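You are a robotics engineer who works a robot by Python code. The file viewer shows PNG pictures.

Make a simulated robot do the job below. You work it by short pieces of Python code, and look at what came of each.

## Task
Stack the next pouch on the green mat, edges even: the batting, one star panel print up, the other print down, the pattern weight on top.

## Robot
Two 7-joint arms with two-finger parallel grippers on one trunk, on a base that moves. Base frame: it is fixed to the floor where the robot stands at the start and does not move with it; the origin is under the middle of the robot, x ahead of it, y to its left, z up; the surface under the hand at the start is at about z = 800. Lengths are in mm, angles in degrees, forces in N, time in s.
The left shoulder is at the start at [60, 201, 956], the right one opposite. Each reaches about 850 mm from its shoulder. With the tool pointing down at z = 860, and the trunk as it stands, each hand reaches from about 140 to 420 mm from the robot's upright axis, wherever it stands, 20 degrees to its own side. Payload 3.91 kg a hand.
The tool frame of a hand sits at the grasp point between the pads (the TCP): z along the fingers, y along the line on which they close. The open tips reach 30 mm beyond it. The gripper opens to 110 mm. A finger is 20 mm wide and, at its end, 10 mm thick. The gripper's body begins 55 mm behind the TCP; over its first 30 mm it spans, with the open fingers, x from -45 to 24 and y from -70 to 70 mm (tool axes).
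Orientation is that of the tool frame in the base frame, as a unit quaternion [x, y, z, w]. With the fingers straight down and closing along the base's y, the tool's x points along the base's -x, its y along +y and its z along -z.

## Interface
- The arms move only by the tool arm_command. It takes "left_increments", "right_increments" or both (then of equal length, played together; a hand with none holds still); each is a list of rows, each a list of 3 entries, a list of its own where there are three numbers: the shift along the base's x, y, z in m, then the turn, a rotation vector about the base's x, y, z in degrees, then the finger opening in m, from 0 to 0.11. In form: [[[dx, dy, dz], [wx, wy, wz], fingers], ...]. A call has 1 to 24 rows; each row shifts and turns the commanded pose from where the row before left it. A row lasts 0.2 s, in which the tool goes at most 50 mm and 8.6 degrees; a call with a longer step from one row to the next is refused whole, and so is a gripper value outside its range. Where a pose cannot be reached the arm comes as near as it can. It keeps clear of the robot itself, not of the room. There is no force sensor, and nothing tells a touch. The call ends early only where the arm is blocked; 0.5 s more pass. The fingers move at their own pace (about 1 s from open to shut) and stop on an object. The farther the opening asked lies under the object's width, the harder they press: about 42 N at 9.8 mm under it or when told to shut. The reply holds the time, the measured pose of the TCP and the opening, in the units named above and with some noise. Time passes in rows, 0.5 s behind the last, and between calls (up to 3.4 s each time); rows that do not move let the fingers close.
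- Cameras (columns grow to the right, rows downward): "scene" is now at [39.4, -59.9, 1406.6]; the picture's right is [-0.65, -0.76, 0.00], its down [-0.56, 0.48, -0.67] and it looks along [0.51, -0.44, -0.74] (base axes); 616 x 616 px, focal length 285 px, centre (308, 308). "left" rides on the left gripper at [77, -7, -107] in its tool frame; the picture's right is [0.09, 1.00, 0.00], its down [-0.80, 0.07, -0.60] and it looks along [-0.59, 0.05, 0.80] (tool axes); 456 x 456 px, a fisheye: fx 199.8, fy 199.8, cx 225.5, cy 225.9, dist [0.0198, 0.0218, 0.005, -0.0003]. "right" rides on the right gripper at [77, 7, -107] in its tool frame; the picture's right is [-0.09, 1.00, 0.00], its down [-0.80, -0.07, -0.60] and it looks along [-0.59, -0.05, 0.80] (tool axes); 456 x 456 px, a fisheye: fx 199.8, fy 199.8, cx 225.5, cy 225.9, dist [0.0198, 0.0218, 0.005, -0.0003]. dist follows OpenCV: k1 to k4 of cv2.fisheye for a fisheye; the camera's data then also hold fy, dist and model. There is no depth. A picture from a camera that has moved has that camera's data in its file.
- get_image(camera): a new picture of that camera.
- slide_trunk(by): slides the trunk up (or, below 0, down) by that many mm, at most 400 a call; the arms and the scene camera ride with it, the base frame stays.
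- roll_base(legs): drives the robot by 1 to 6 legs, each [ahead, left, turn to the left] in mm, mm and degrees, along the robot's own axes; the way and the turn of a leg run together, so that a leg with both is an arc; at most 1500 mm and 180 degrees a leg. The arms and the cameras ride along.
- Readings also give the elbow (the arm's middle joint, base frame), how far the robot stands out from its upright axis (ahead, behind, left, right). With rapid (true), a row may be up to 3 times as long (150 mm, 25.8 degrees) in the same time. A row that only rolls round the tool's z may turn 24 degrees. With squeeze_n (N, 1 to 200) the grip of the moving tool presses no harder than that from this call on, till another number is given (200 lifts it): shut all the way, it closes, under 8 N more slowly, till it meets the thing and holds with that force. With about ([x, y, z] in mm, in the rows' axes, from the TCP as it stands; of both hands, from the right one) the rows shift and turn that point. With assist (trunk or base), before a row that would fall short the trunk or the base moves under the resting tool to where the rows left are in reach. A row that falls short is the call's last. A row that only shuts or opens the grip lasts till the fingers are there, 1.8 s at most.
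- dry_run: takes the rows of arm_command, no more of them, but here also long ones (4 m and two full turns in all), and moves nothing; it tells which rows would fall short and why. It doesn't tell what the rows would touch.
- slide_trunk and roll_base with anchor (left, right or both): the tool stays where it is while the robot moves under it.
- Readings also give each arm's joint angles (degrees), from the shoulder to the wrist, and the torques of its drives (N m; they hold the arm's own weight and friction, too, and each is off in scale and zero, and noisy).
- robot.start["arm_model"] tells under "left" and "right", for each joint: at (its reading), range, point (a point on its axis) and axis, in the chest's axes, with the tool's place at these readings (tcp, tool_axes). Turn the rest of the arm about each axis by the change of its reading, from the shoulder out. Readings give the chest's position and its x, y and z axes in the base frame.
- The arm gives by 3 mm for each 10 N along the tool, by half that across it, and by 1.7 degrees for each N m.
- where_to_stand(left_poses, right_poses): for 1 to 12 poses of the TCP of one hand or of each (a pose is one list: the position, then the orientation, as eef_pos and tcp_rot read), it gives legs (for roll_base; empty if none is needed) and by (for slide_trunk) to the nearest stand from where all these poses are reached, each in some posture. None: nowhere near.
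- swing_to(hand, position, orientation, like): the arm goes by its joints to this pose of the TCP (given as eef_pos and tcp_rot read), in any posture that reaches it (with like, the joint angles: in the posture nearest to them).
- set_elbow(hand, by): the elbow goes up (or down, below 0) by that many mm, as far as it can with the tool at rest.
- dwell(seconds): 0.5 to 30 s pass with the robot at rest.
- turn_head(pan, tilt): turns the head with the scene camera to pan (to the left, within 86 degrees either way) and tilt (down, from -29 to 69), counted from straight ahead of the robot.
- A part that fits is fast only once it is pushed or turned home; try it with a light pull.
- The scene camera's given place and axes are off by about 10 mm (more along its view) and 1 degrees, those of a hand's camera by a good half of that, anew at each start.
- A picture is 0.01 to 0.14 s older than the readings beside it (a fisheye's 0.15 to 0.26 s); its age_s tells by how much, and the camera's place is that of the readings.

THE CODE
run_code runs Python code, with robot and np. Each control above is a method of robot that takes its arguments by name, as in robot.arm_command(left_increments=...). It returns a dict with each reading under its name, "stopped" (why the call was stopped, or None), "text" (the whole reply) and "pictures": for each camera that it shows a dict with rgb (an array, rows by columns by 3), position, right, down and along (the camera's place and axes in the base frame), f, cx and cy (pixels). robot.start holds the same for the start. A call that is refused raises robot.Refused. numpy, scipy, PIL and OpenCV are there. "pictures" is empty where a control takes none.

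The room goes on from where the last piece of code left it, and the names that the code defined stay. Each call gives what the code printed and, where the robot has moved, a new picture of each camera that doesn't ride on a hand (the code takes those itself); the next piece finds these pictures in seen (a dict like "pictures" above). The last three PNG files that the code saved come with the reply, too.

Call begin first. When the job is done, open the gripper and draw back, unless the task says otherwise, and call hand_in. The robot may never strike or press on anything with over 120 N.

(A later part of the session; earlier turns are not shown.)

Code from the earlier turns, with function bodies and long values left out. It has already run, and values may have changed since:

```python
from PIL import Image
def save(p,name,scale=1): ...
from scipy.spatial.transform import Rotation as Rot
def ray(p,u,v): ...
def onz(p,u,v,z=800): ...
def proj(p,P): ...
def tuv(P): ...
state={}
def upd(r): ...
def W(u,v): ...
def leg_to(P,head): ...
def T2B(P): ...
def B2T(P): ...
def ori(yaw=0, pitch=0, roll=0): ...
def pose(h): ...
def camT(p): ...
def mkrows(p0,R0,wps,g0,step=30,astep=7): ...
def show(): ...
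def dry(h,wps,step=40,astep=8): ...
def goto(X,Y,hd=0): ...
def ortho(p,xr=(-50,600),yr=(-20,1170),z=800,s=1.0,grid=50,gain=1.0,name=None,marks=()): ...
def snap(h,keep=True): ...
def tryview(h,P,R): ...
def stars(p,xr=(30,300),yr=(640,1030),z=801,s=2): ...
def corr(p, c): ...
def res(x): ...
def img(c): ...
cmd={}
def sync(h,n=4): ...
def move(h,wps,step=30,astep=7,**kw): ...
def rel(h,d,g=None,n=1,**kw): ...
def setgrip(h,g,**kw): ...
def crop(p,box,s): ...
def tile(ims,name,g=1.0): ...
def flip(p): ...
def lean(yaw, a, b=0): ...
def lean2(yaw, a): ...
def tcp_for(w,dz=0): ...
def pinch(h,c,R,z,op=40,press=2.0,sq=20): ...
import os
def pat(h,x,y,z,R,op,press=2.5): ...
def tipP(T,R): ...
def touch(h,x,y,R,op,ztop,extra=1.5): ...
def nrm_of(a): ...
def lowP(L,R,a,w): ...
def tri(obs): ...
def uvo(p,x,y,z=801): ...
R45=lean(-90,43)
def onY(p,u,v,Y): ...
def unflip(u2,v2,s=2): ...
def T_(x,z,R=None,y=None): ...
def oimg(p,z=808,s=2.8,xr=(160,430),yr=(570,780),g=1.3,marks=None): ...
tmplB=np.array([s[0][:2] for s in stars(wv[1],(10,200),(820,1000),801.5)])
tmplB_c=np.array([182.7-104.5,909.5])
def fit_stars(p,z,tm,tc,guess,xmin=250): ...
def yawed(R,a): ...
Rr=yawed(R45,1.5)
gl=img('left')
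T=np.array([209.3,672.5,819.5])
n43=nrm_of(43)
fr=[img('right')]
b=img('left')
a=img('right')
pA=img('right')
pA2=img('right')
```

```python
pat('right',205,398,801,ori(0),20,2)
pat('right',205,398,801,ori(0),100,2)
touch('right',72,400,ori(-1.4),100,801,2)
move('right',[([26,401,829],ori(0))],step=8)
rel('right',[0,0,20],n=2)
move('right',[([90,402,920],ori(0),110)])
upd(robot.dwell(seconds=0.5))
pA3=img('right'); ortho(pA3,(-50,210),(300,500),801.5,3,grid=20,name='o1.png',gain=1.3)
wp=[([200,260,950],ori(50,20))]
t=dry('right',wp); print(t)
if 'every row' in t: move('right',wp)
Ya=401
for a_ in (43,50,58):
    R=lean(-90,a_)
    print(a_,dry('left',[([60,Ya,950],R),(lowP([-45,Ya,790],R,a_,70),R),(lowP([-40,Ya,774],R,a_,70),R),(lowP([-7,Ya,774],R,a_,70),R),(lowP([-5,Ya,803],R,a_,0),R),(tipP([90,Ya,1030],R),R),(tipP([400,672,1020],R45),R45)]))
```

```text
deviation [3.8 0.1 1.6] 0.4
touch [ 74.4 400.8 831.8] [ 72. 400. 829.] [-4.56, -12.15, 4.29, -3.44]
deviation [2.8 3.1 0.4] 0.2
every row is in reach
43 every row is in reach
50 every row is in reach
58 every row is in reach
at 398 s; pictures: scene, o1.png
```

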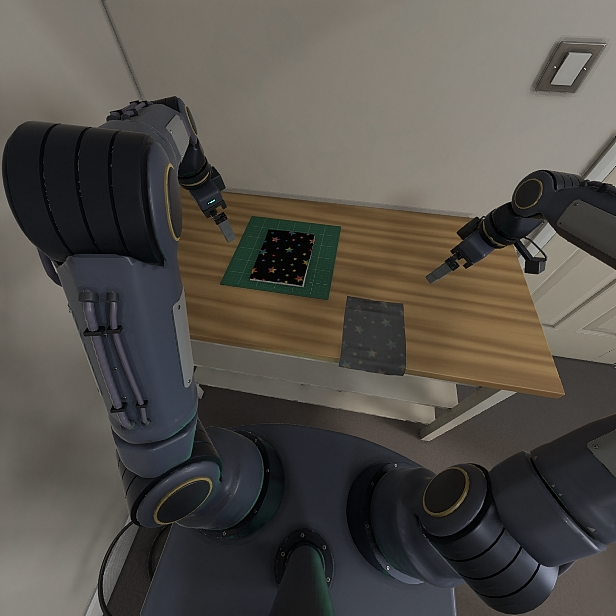

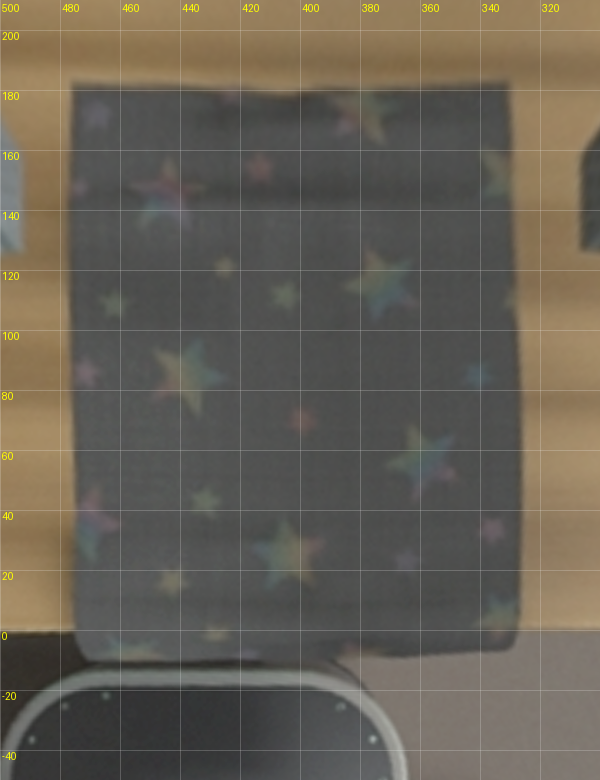

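```python
aG=58; RL=lean(-90,aG); Ya=402
move('left',[([60,500,1000],lean(-90,35),70)]); print(B2T(state['left_elbow']).round())
wp=[([0,Ya,900],RL,70),(lowP([-50,Ya,800],RL,aG,70),RL,70),(lowP([-42,Ya,770],RL,aG,70),RL,70)]
t=dry('left',wp); print(t)
if 'every row' in t: move('left',wp,step=15,astep=5)
upd(robot.dwell(seconds=0.5))
a=img('left'); save(a,'c0.png',2); show()
tile([crop(a,(150,80,310,280),5)],'c1.png',1.3)
```

```text
[-326.  594. 1286.]
left hand would fall short: row 3 (row 3: the arm would meet the other arm; short by 10.0 mm and 0.0 degrees; the last pose is in reach with the trunk moved by -50.0 mm; with assist the robot looks for a place from which the rows are in reach)
left [ 64.2 499.8 999.9] z [ 0.574  0.005 -0.819] y [ 0.819 -0.004  0.574] grip 69.7 elbow [-326.  597. 1288.] q [-104.5, 37.4, -75.5, 113.7, 0.7, 36.2, -58.1]
right [201.9 259.7 951.5] z [ 0.221  0.263 -0.939] y [-0.764  0.645  0.001] grip 110.1 elbow [-133.  102. 1210.] q [32.1, 30.2, 44.3, 86.5, -30.4, 61.1, -33.6]
robot [-334.  487.] 0.1 trunk [-410.0, 180.0] t 401.6
at 402 s; pictures: scene, c0.png, c1.png
```

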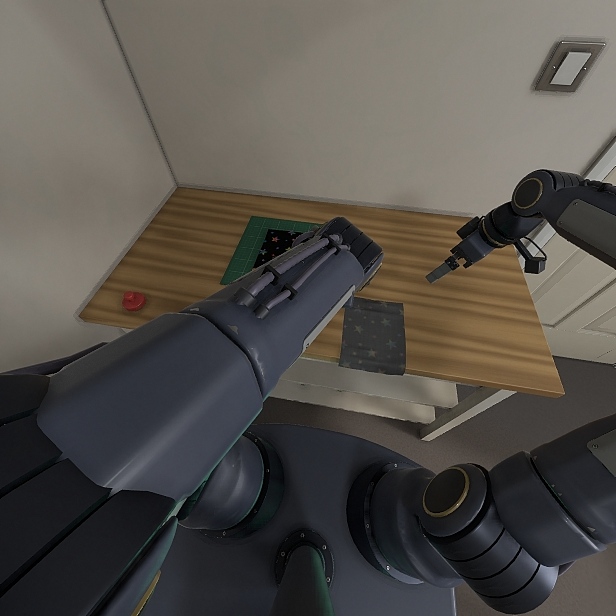

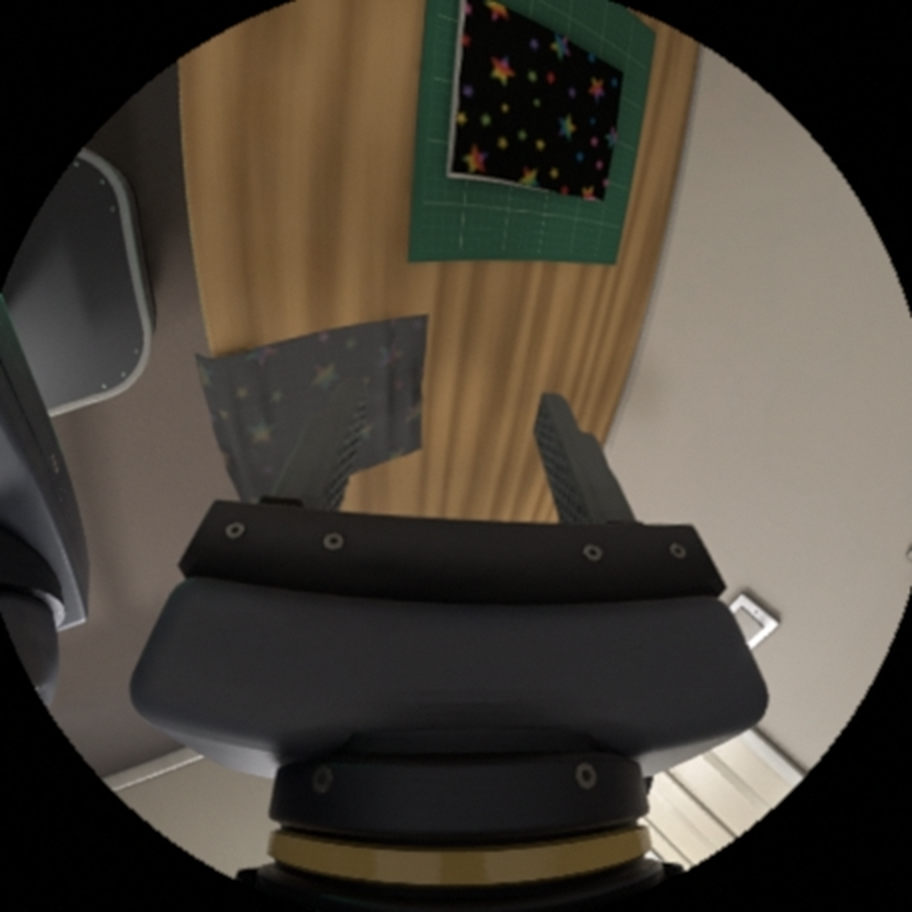

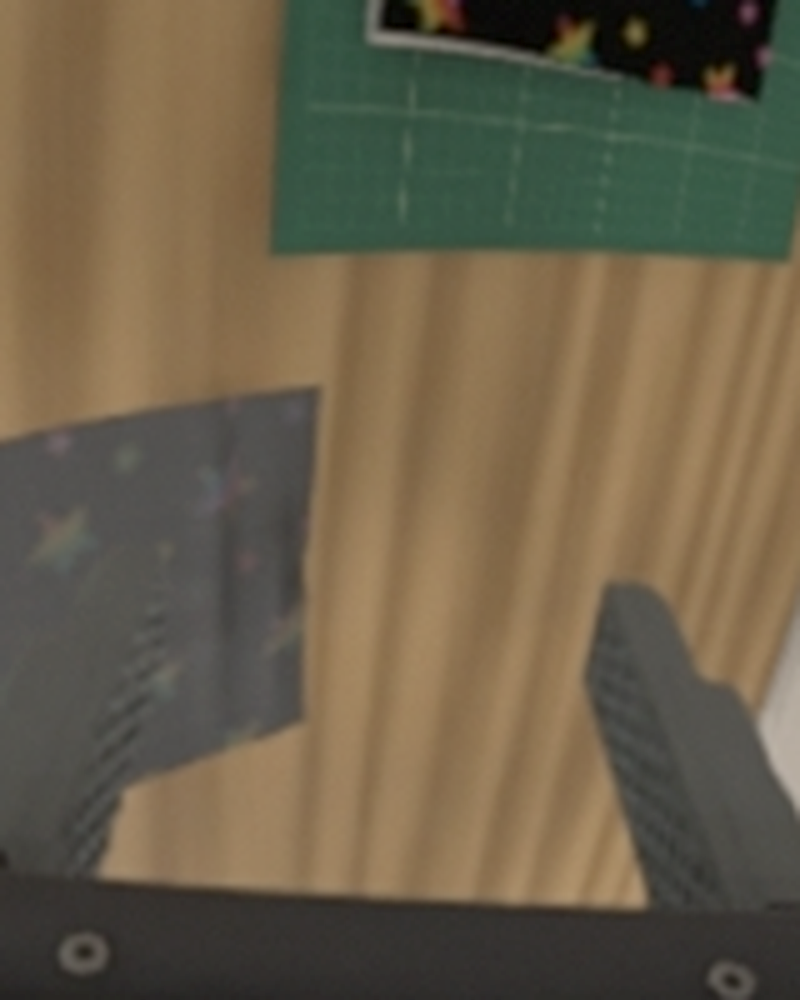

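```python
move('left',[([120,650,1000],lean(-90,35),70)])
goto(-420,330)
sync('left',3); sync('right',2); show()
wp=[([10,Ya,900],RL,70),(lowP([-50,Ya,800],RL,aG,70),RL,70),(lowP([-42,Ya,770],RL,aG,70),RL,70)]
t=dry('left',wp); print(t)
if 'every row' in t: move('left',wp,step=15,astep=5)
upd(robot.dwell(seconds=0.5))
a=img('left'); save(a,'c0.png',2); show()
tile([crop(a,(150,80,310,280),5)],'c1.png',1.3)
```

```text
deviation [3.8 0.2 1.6] 0.4
left [ 33.9 487.3 999.8] z [ 0.572  0.002 -0.82 ] y [ 0.82  -0.007  0.572] grip 69.7 elbow [-362.  530. 1304.] q [-89.4, 20.6, -81.3, 115.2, -8.9, 30.1, -75.5]
right [109.9  98.5 950.9] z [ 0.222  0.262 -0.939] y [-0.761  0.648  0.001] grip 110.1 elbow [-226.  -58. 1209.] q [32.2, 30.2, 44.3, 86.6, -30.4, 61.0, -33.6]
robot [-422.  326.] -0.5 trunk [-410.0, 180.0] t 407.5
every row is in reach
left [-49.1 404.6 816.8] z [ 0.847  0.003 -0.532] y [ 0.532 -0.003  0.847] grip 69.7 elbow [-328.  278. 1194.] q [-83.3, 68.1, -46.8, 145.6, 24.7, -42.3, -54.4]
right [109.9  98.1 950.8] z [ 0.222  0.262 -0.939] y [-0.761  0.648  0.001] grip 110.1 elbow [-222.  -57. 1209.] q [32.1, 30.3, 44.2, 86.7, -30.5, 60.9, -33.6]
robot [-422.  326.] -0.5 trunk [-410.0, 180.0] t 412.6
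at 413 s; pictures: scene, c0.png, c1.png
```

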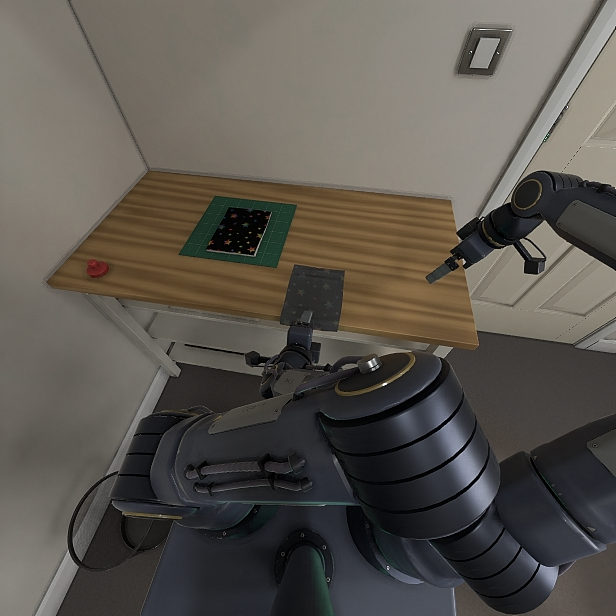

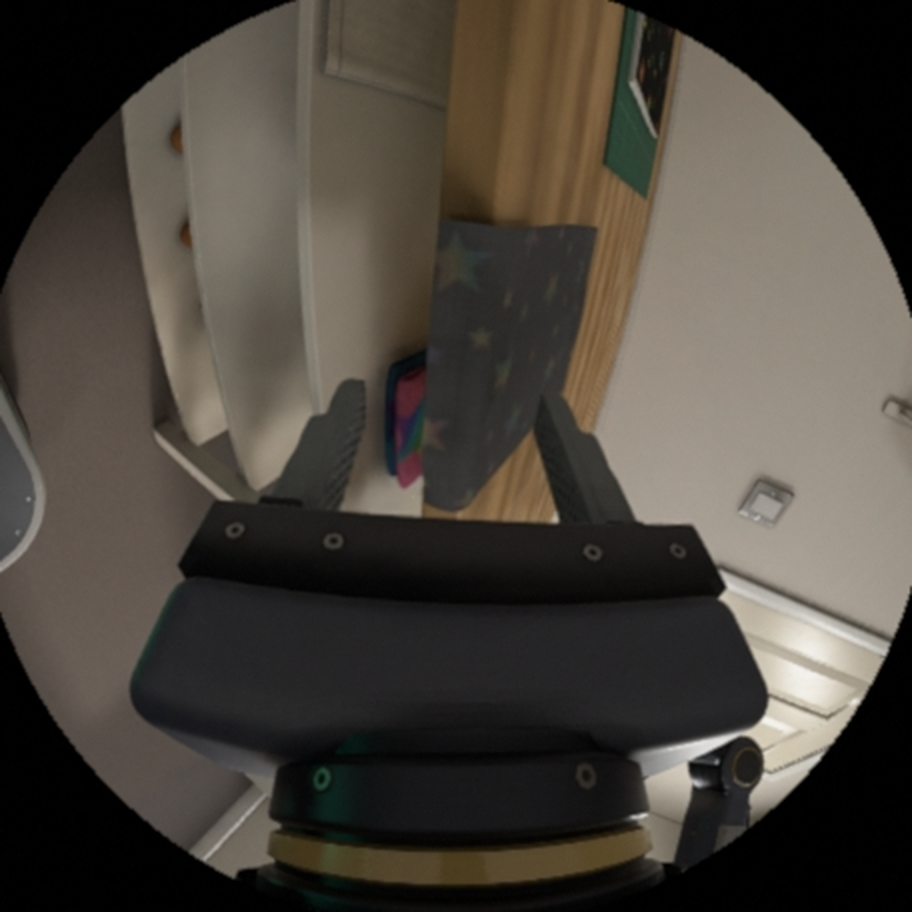

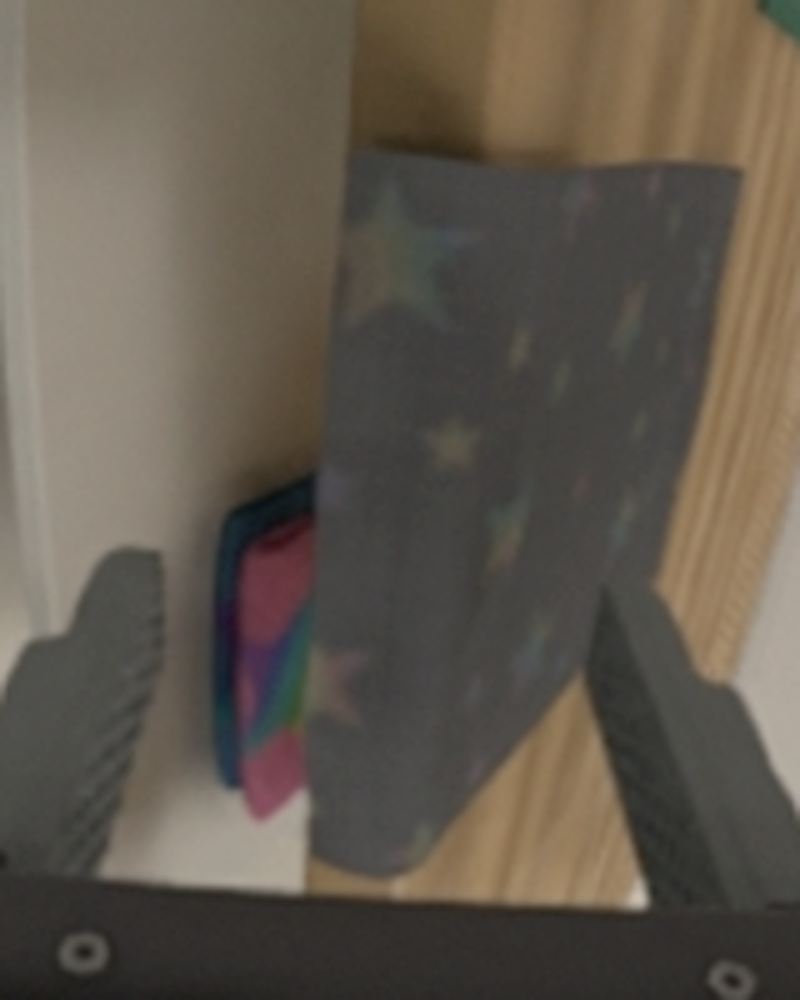

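```python
def c5(u,v): return (150+u/5-0.4,80+v/5-0.4)
print('purple',tri([(pA3,uvo(pA3,-9,418,801.5)),(a,c5(328,490))]))
print('bigL',tri([(pA3,uvo(pA3,-8,457,801.5)),(a,c5(390,258))]))
print('yellow',tri([(pA3,uvo(pA3,-1,428,801.5)),(a,c5(452,446))]))
print('red',tri([(pA3,uvo(pA3,-7,379,801.5)),(a,c5(325,680))]))
print('yellow2',tri([(pA3,uvo(pA3,16,443,801.5)),(a,c5(519,345))]))
# table edge
print('table top edge',onz(a,*c5(493,50),799), 'mat corner',onz(a,303,81,802))
def onX(p,u,v,X):
    d=ray(p,u,v); t=(X-p['position'][0])/d[0]; return p['position']+t*d
print('table bottom edge',onX(a,*c5(355,50),-2))
print(a['position'])
```

```text
purple (array([-11.84416802, 417.74765726, 782.94783364]), [np.float64(0.9), np.float64(1.1)])
bigL (array([ -9.58263752, 458.88110755, 790.01029955]), [np.float64(0.5), np.float64(0.6)])
yellow (array([ -1.33139586, 427.47120594, 800.57758774]), [np.float64(0.6), np.float64(0.8)])
red (array([ -9.44787532, 376.07399517, 783.14699708]), [np.float64(0.3), np.float64(0.4)])
yellow2 (array([ 15.98338217, 442.65438332, 802.90584135]), [np.float64(0.1), np.float64(0.2)])
table top edge [-2.12916184e-01  4.92674369e+02  7.99000000e+02] mat corner [171.6876064  526.75023434 802.        ]
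table bottom edge [ -2.         491.0317471  775.48959508]
[-148.68079377  484.57013902  870.97327905]
at 413 s; pictures: none, as the robot has not moved
```

```python
Ya=401
def L_(x,z,w,n=2): return (lowP([x,Ya,z],RL,aG,w),RL,w,n)
move('left',[L_(-25,766,70),L_(-8,766,70,4)],step=6)
upd(robot.dwell(seconds=0.5))
def Lmeas(w):
    p,R=pose('left'); return (p+30*R.as_matrix()[:,2]-nrm_of(aG)*w/2).round(1)
print(Lmeas(70))
fr=[img('left')]
move('left',[L_(-7.5,776,70,3)]); print(Lmeas(70)); fr.append(img('left'))
move('left',[L_(-12,782,70),L_(-16,788,70),L_(-17.5,797,70)]); print(Lmeas(70)); fr.append(img('left'))
tile([crop(q,(150,80,310,280),3) for q in fr],'c0.png',1.4)
```

```text
[ -8.1 403.  766.7]
[ -7.2 403.  777.2]
[-16.8 402.8 797.1]
at 417 s; pictures: scene, c0.png
```

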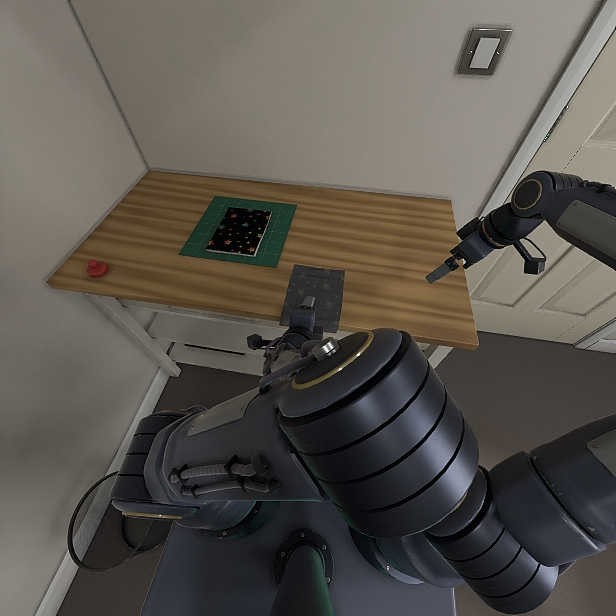

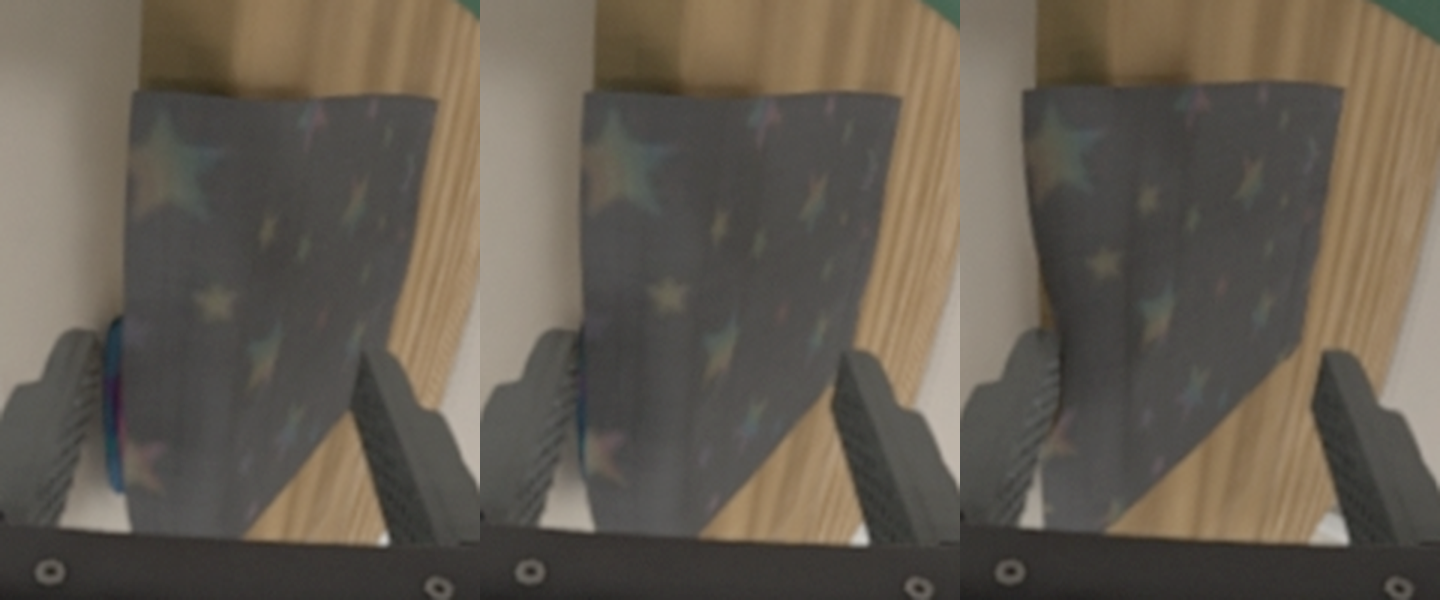

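```python
fr=[img('left')]
move('left',[L_(-15,801,70),L_(-11,803,70)]); print(Lmeas(70)); fr.append(img('left'))
move('left',[L_(-5,804,70,3)]); print(Lmeas(70)); fr.append(img('left'))
tile([crop(q,(150,100,250,270),5) for q in fr],'c0.png',1.6)
sc=img('scene'); tile([crop(sc,(270,255,360,350),8)],'c1.png',1.5)
```

```text
[-11.1 403.  803.6]
[ -5.  402.7 804.1]
at 420 s; pictures: scene, c0.png, c1.png
```

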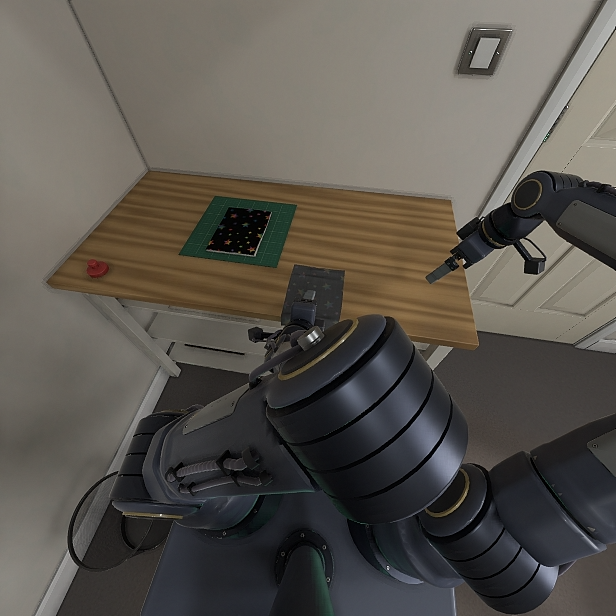

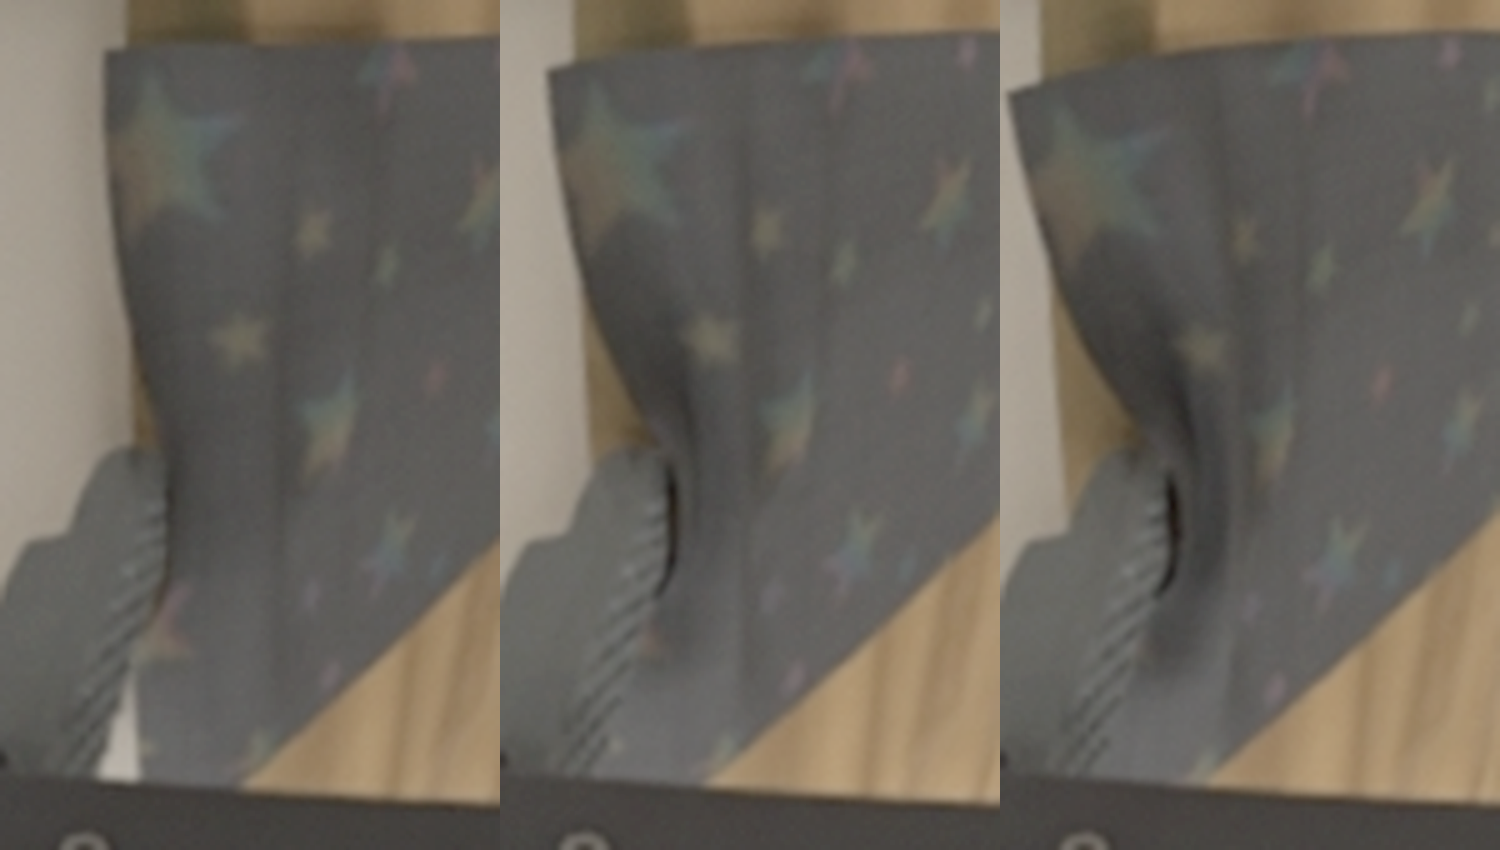

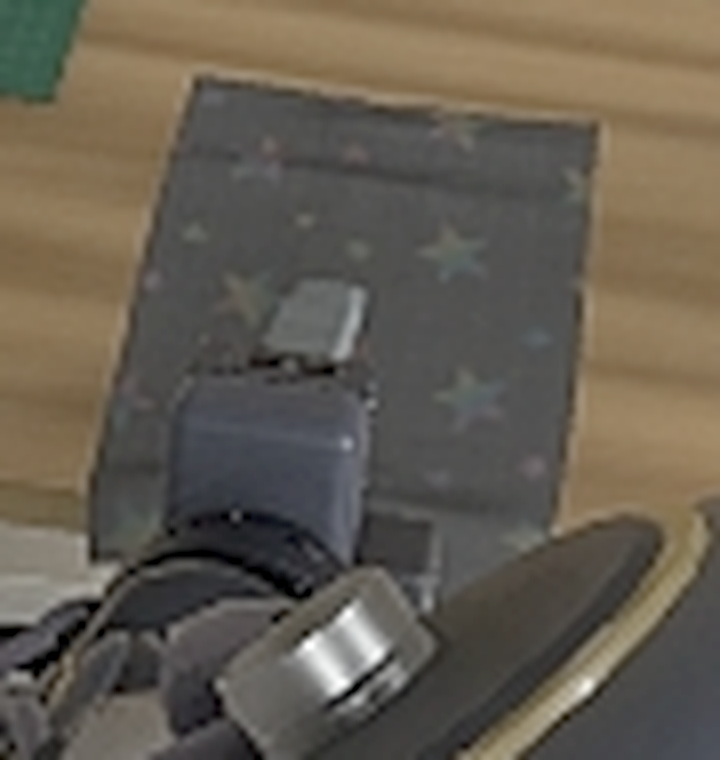

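```python
fr=[]
move('left',[L_(-12,804,70),L_(-19,803,70)]); fr.append(img('left'))
move('left',[L_(-24,803,70),L_(-32,801,70)]); fr.append(img('left'))
move('left',[L_(-50,785,70,3)]); upd(robot.dwell(seconds=0.5)); fr.append(img('left'))
tile([crop(q,(150,100,280,270),4) for q in fr],'c0.png',1.6)
wp=[([150,330,900],ori(20,0),80),([130,401,860],ori(0),80)]
print(dry('right',wp))
```

```text
every row is in reach
at 423 s; pictures: scene, c0.png
```

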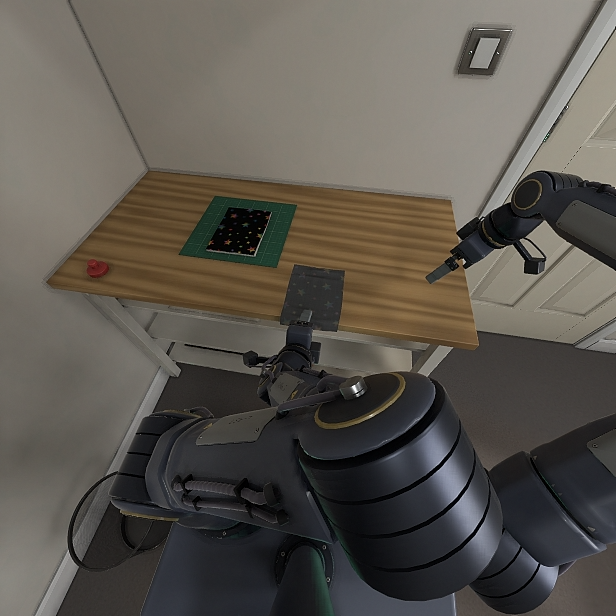

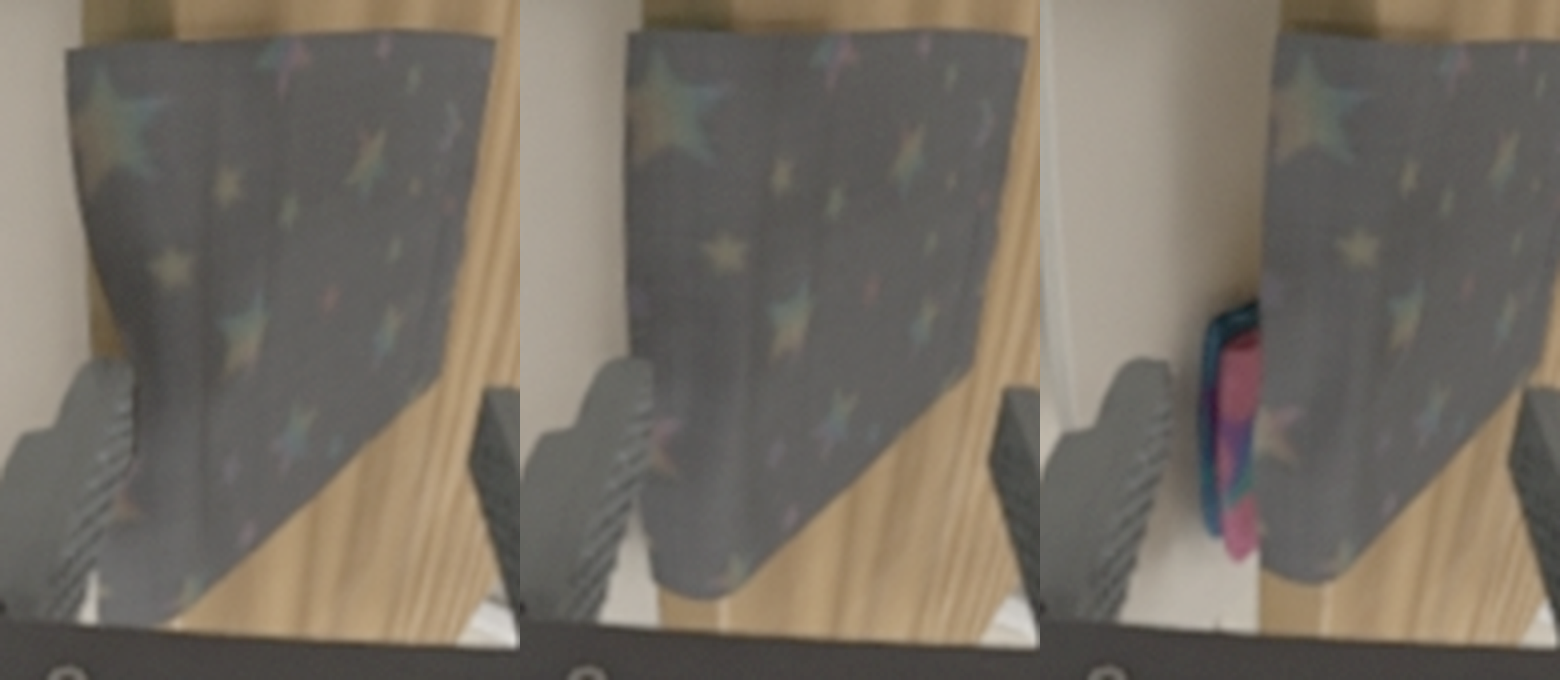

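```python
move('right',[([160,330,900],ori(20,0),80)])
touch('right',140,402,ori(0),80,801,2)
move('right',[([150,402,829],None,None,4)])
print(pose('right')[0].round(1))
upd(robot.dwell(seconds=0.5))
a=img('left'); b=img('right')
tile([crop(a,(150,80,310,280),5)],'c1.png',1.5)
ortho(b,(-40,100),(310,490),801.5,5,grid=10,name='o1.png',gain=1.4);
```

```text
touch [140.9 402.8 830.6] [140. 402. 829.] [-6.16, -17.76, 2.97, -3.99]
[151.1 404.  831.3]
at 430 s; pictures: scene, c1.png, o1.png
```

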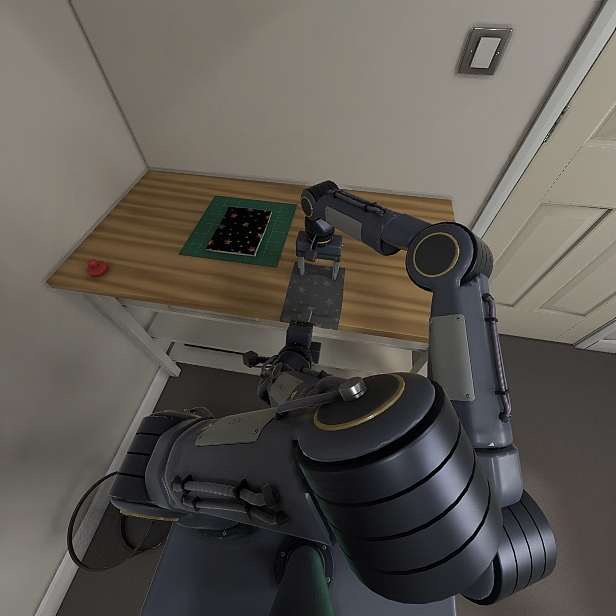

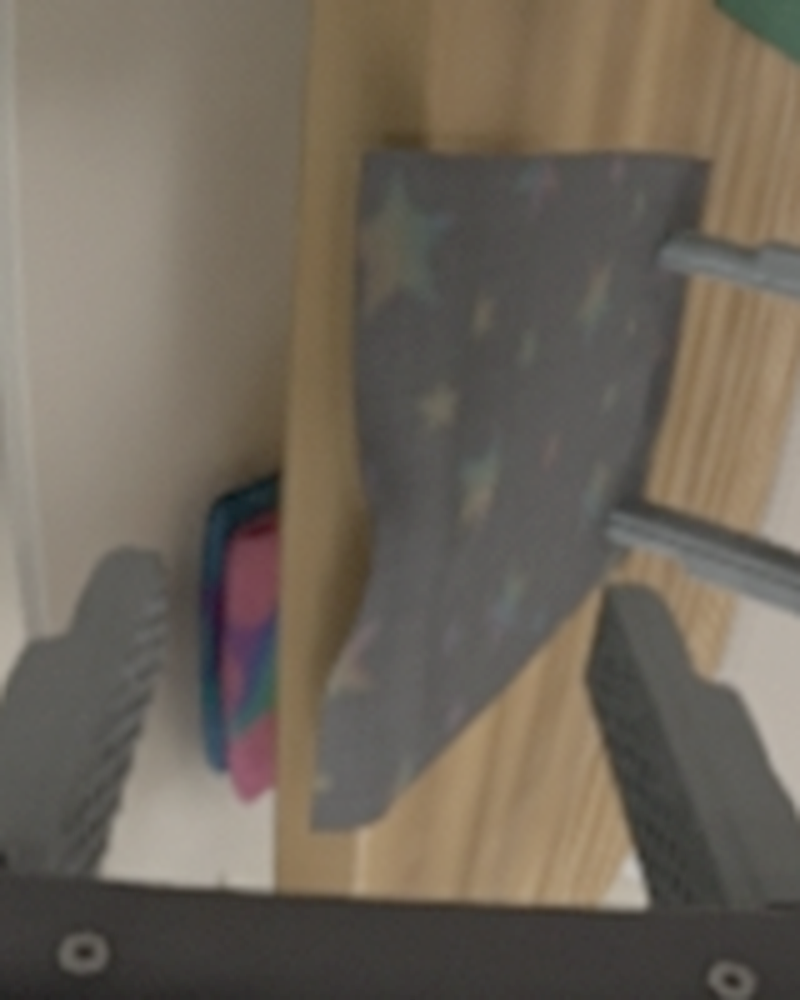

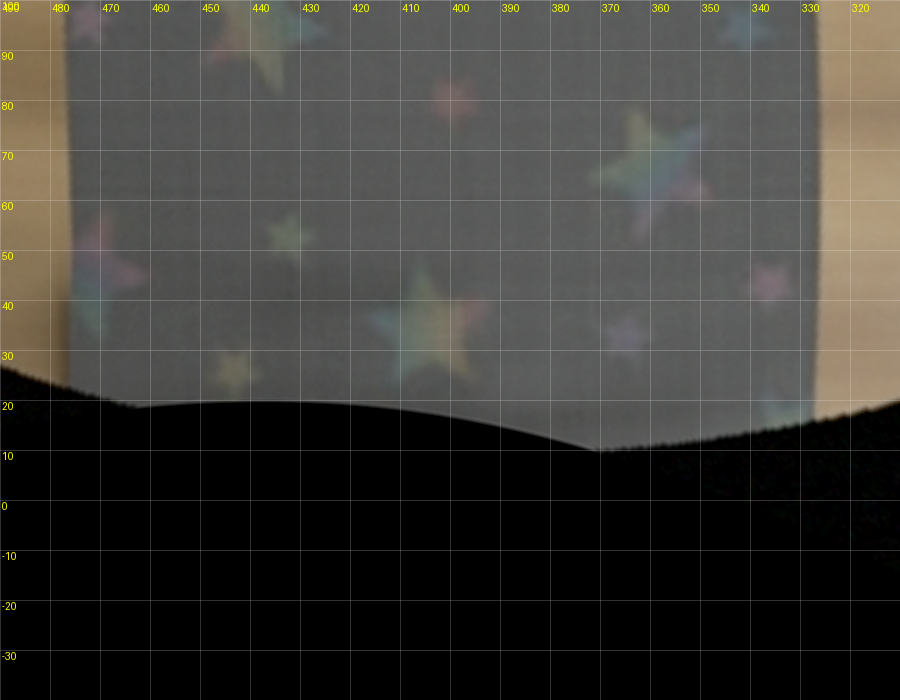

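```python
for uv in [(372,520),(368,570),(358,620)]: print(onX(a,*c5(*uv),-12).round(1))
move('left',[L_(-30,782,50),L_(-5,782,50,4)],step=6)
print(Lmeas(50)); fr=[img('left')]
move('left',[L_(-4.5,793,50,3)]); print(Lmeas(50)); fr.append(img('left'))
move('left',[L_(-4.5,801,50,3)]); print(Lmeas(50)); fr.append(img('left'))
tile([crop(q,(150,100,250,270),5) for q in fr],'c0.png',1.6)
```

```text
[-12.  408.9 803. ]
[-12.  398.7 803. ]
[-12.  387.4 801.8]
[ -3.9 403.  783.8]
[ -4.4 403.3 793.7]
[ -3.6 403.  801.5]
at 437 s; pictures: scene, c0.png
```

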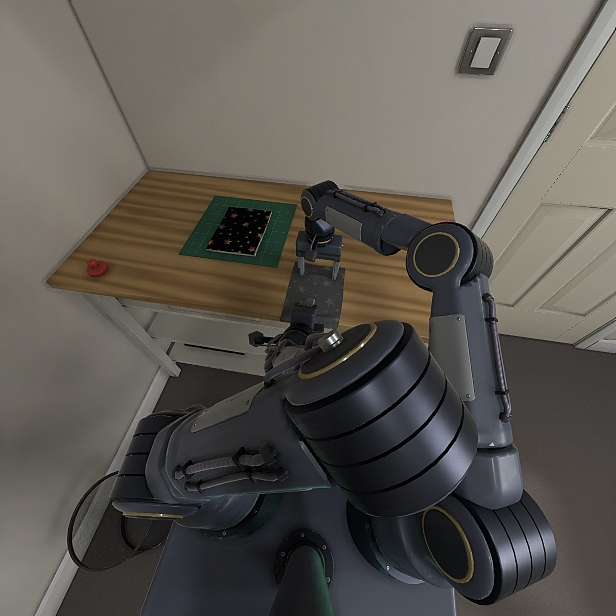

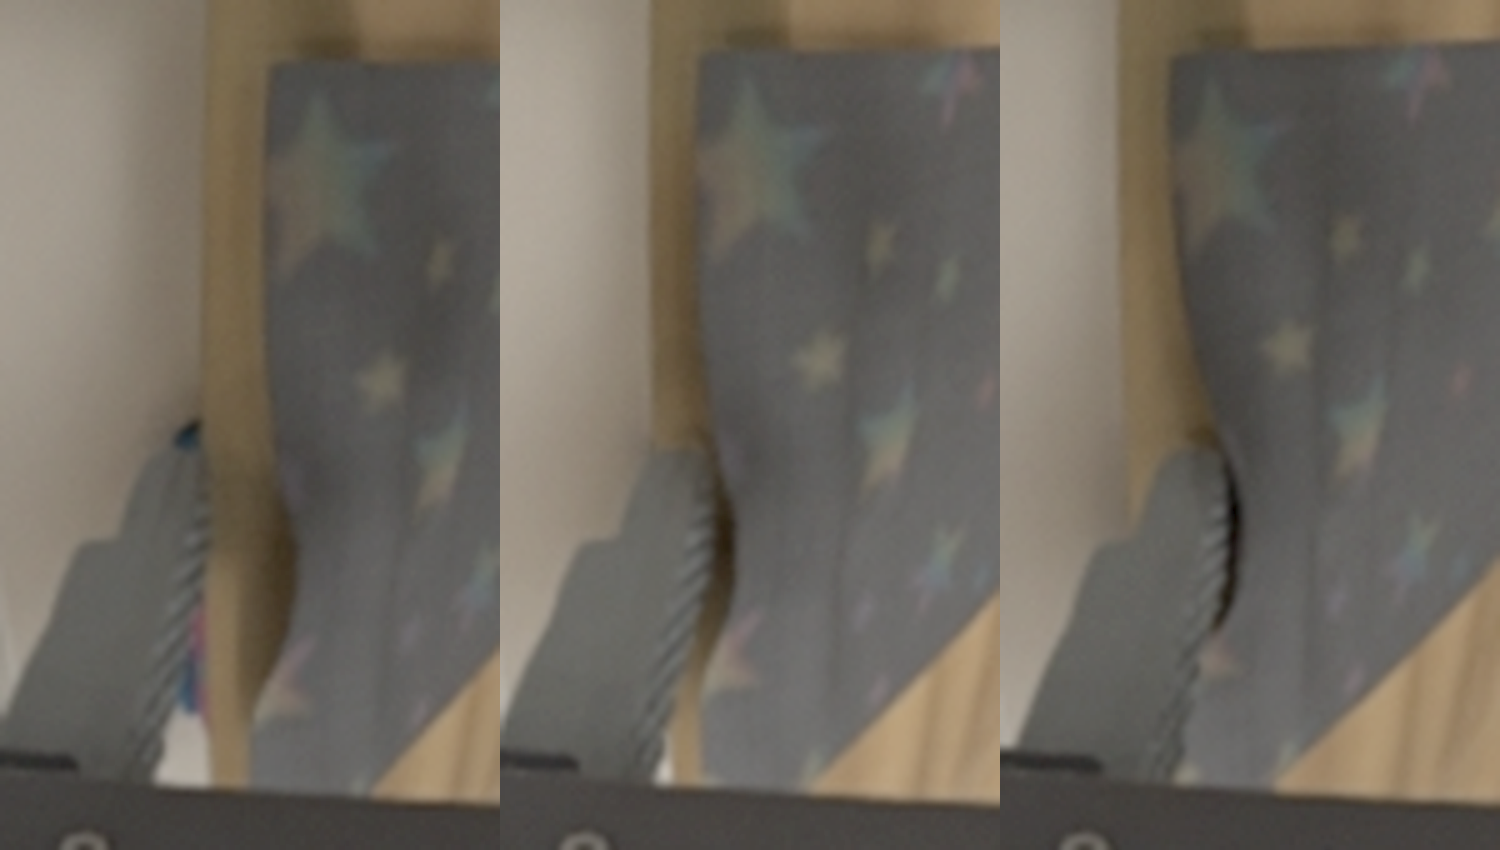

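```python
fr=[]
move('left',[L_(-4.5,810,40,3)]); print(Lmeas(40)); fr.append(img('left'))
move('left',[L_(-4.5,816,30,3)]); print(Lmeas(30)); fr.append(img('left'))
move('left',[L_(1,812,30,3)]); print(Lmeas(30)); fr.append(img('left'))
tile([crop(q,(170,100,270,270),5) for q in fr],'c0.png',1.6)
```

```text
[ -3.5 402.9 811. ]
[ -3.  402.9 817.1]
[  2.4 402.4 812.6]
at 440 s; pictures: scene, c0.png
```

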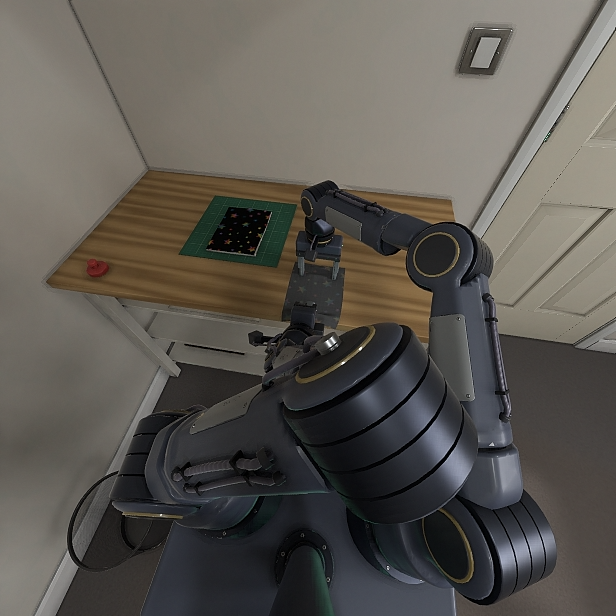

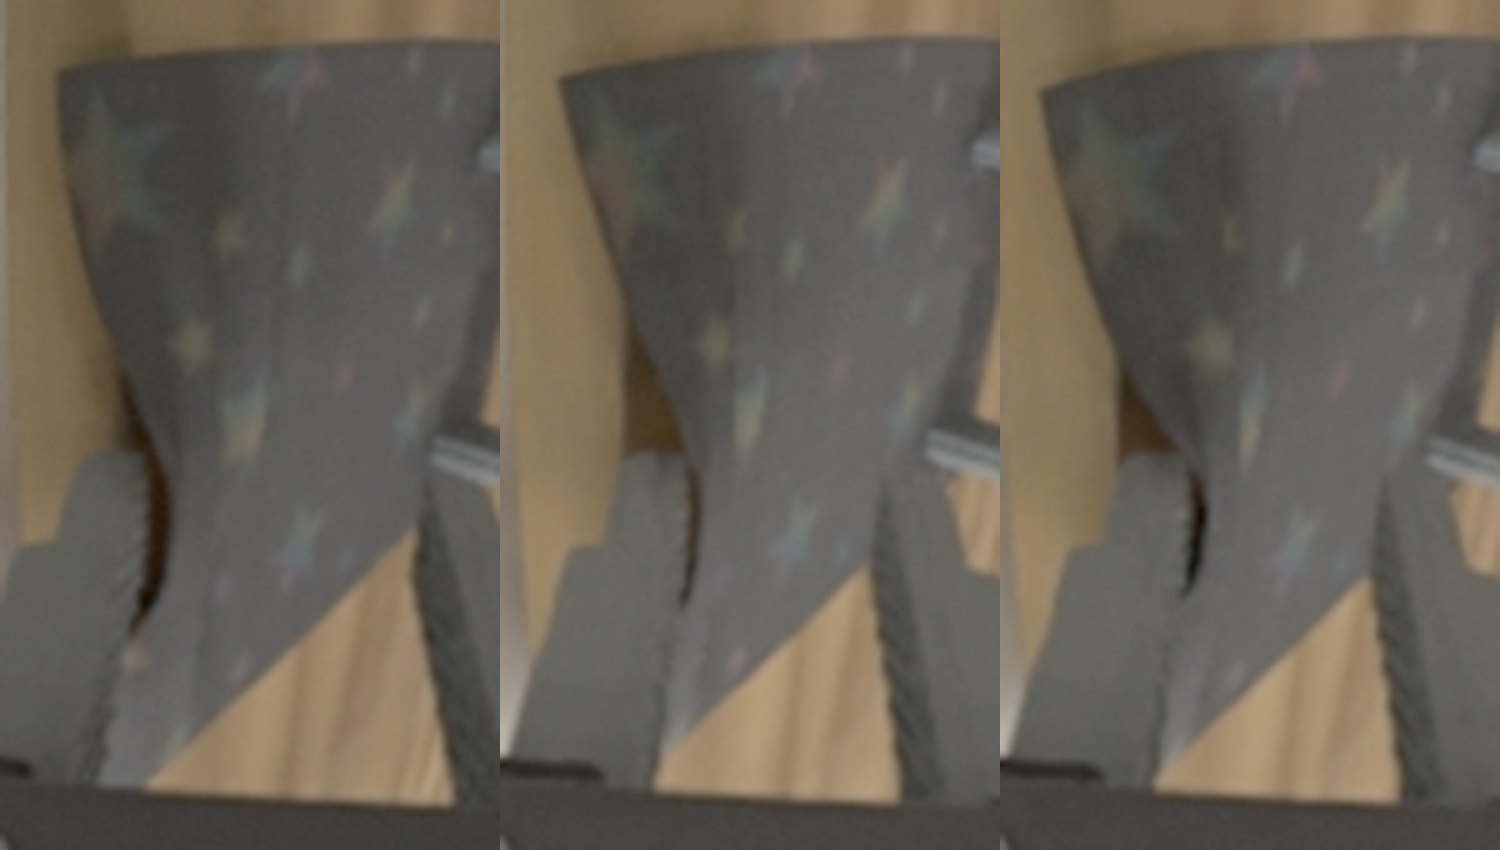

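```python
move('left',[L_(-3,812,30,3)])
rel('right',[0,0,30],n=3)
wp=[([120,300,900],ori(45,20),110),([20,285,860],ori(85,45),110)]
t=dry('right',wp); print(t)
if 'every row' in t: move('right',wp)
upd(robot.dwell(seconds=0.5))
b=img('right'); a=img('left')
tile([crop(flip(b),(140,180,340,330),6)],'c0.png',1.4)
tile([crop(a,(170,100,270,270),5)],'c1.png',1.6)
```

```text
every row is in reach
at 446 s; pictures: scene, c0.png, c1.png
```

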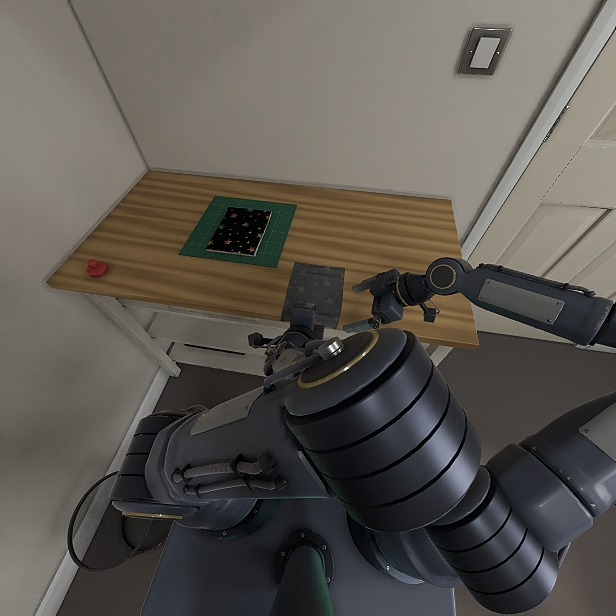

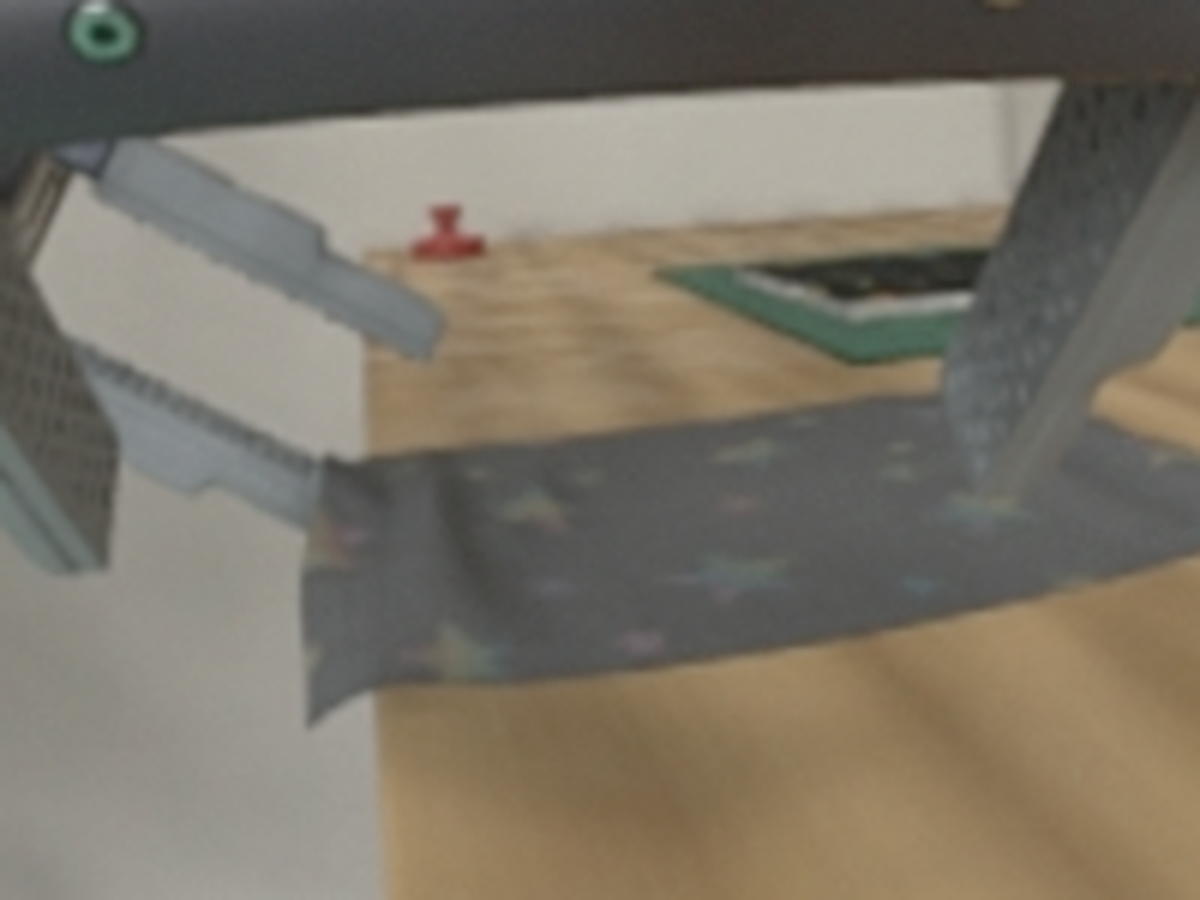

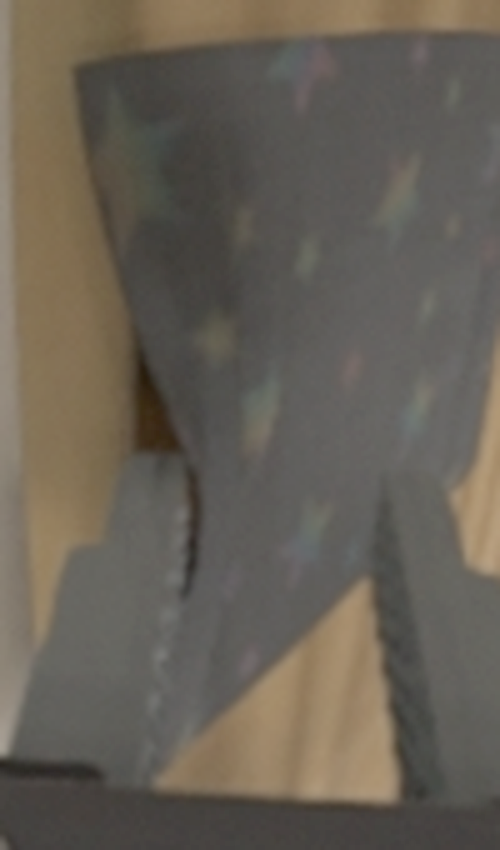

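```python
fr=[]
move('left',[L_(-0.5,811.5,20,3),L_(0,811.5,10,3)]); fr.append(img('right'))
move('left',[(tipP([1,Ya,813],RL),RL,0,2)],squeeze_n=15); upd(robot.dwell(seconds=0.8)); fr.append(img('right'))
print(state['left_grip_width'])
move('left',[(tipP([3,Ya,850],lean(-90,52)),lean(-90,52))],step=8); fr.append(img('right'))
print(state['left_grip_width'])
tile([crop(flip(q),(150,180,280,310),4) for q in fr],'c0.png',1.4)
a=img('left'); tile([crop(a,(150,80,310,280),4)],'c1.png',1.5)
```

```text
1.6
1.6
at 451 s; pictures: scene, c0.png, c1.png
```

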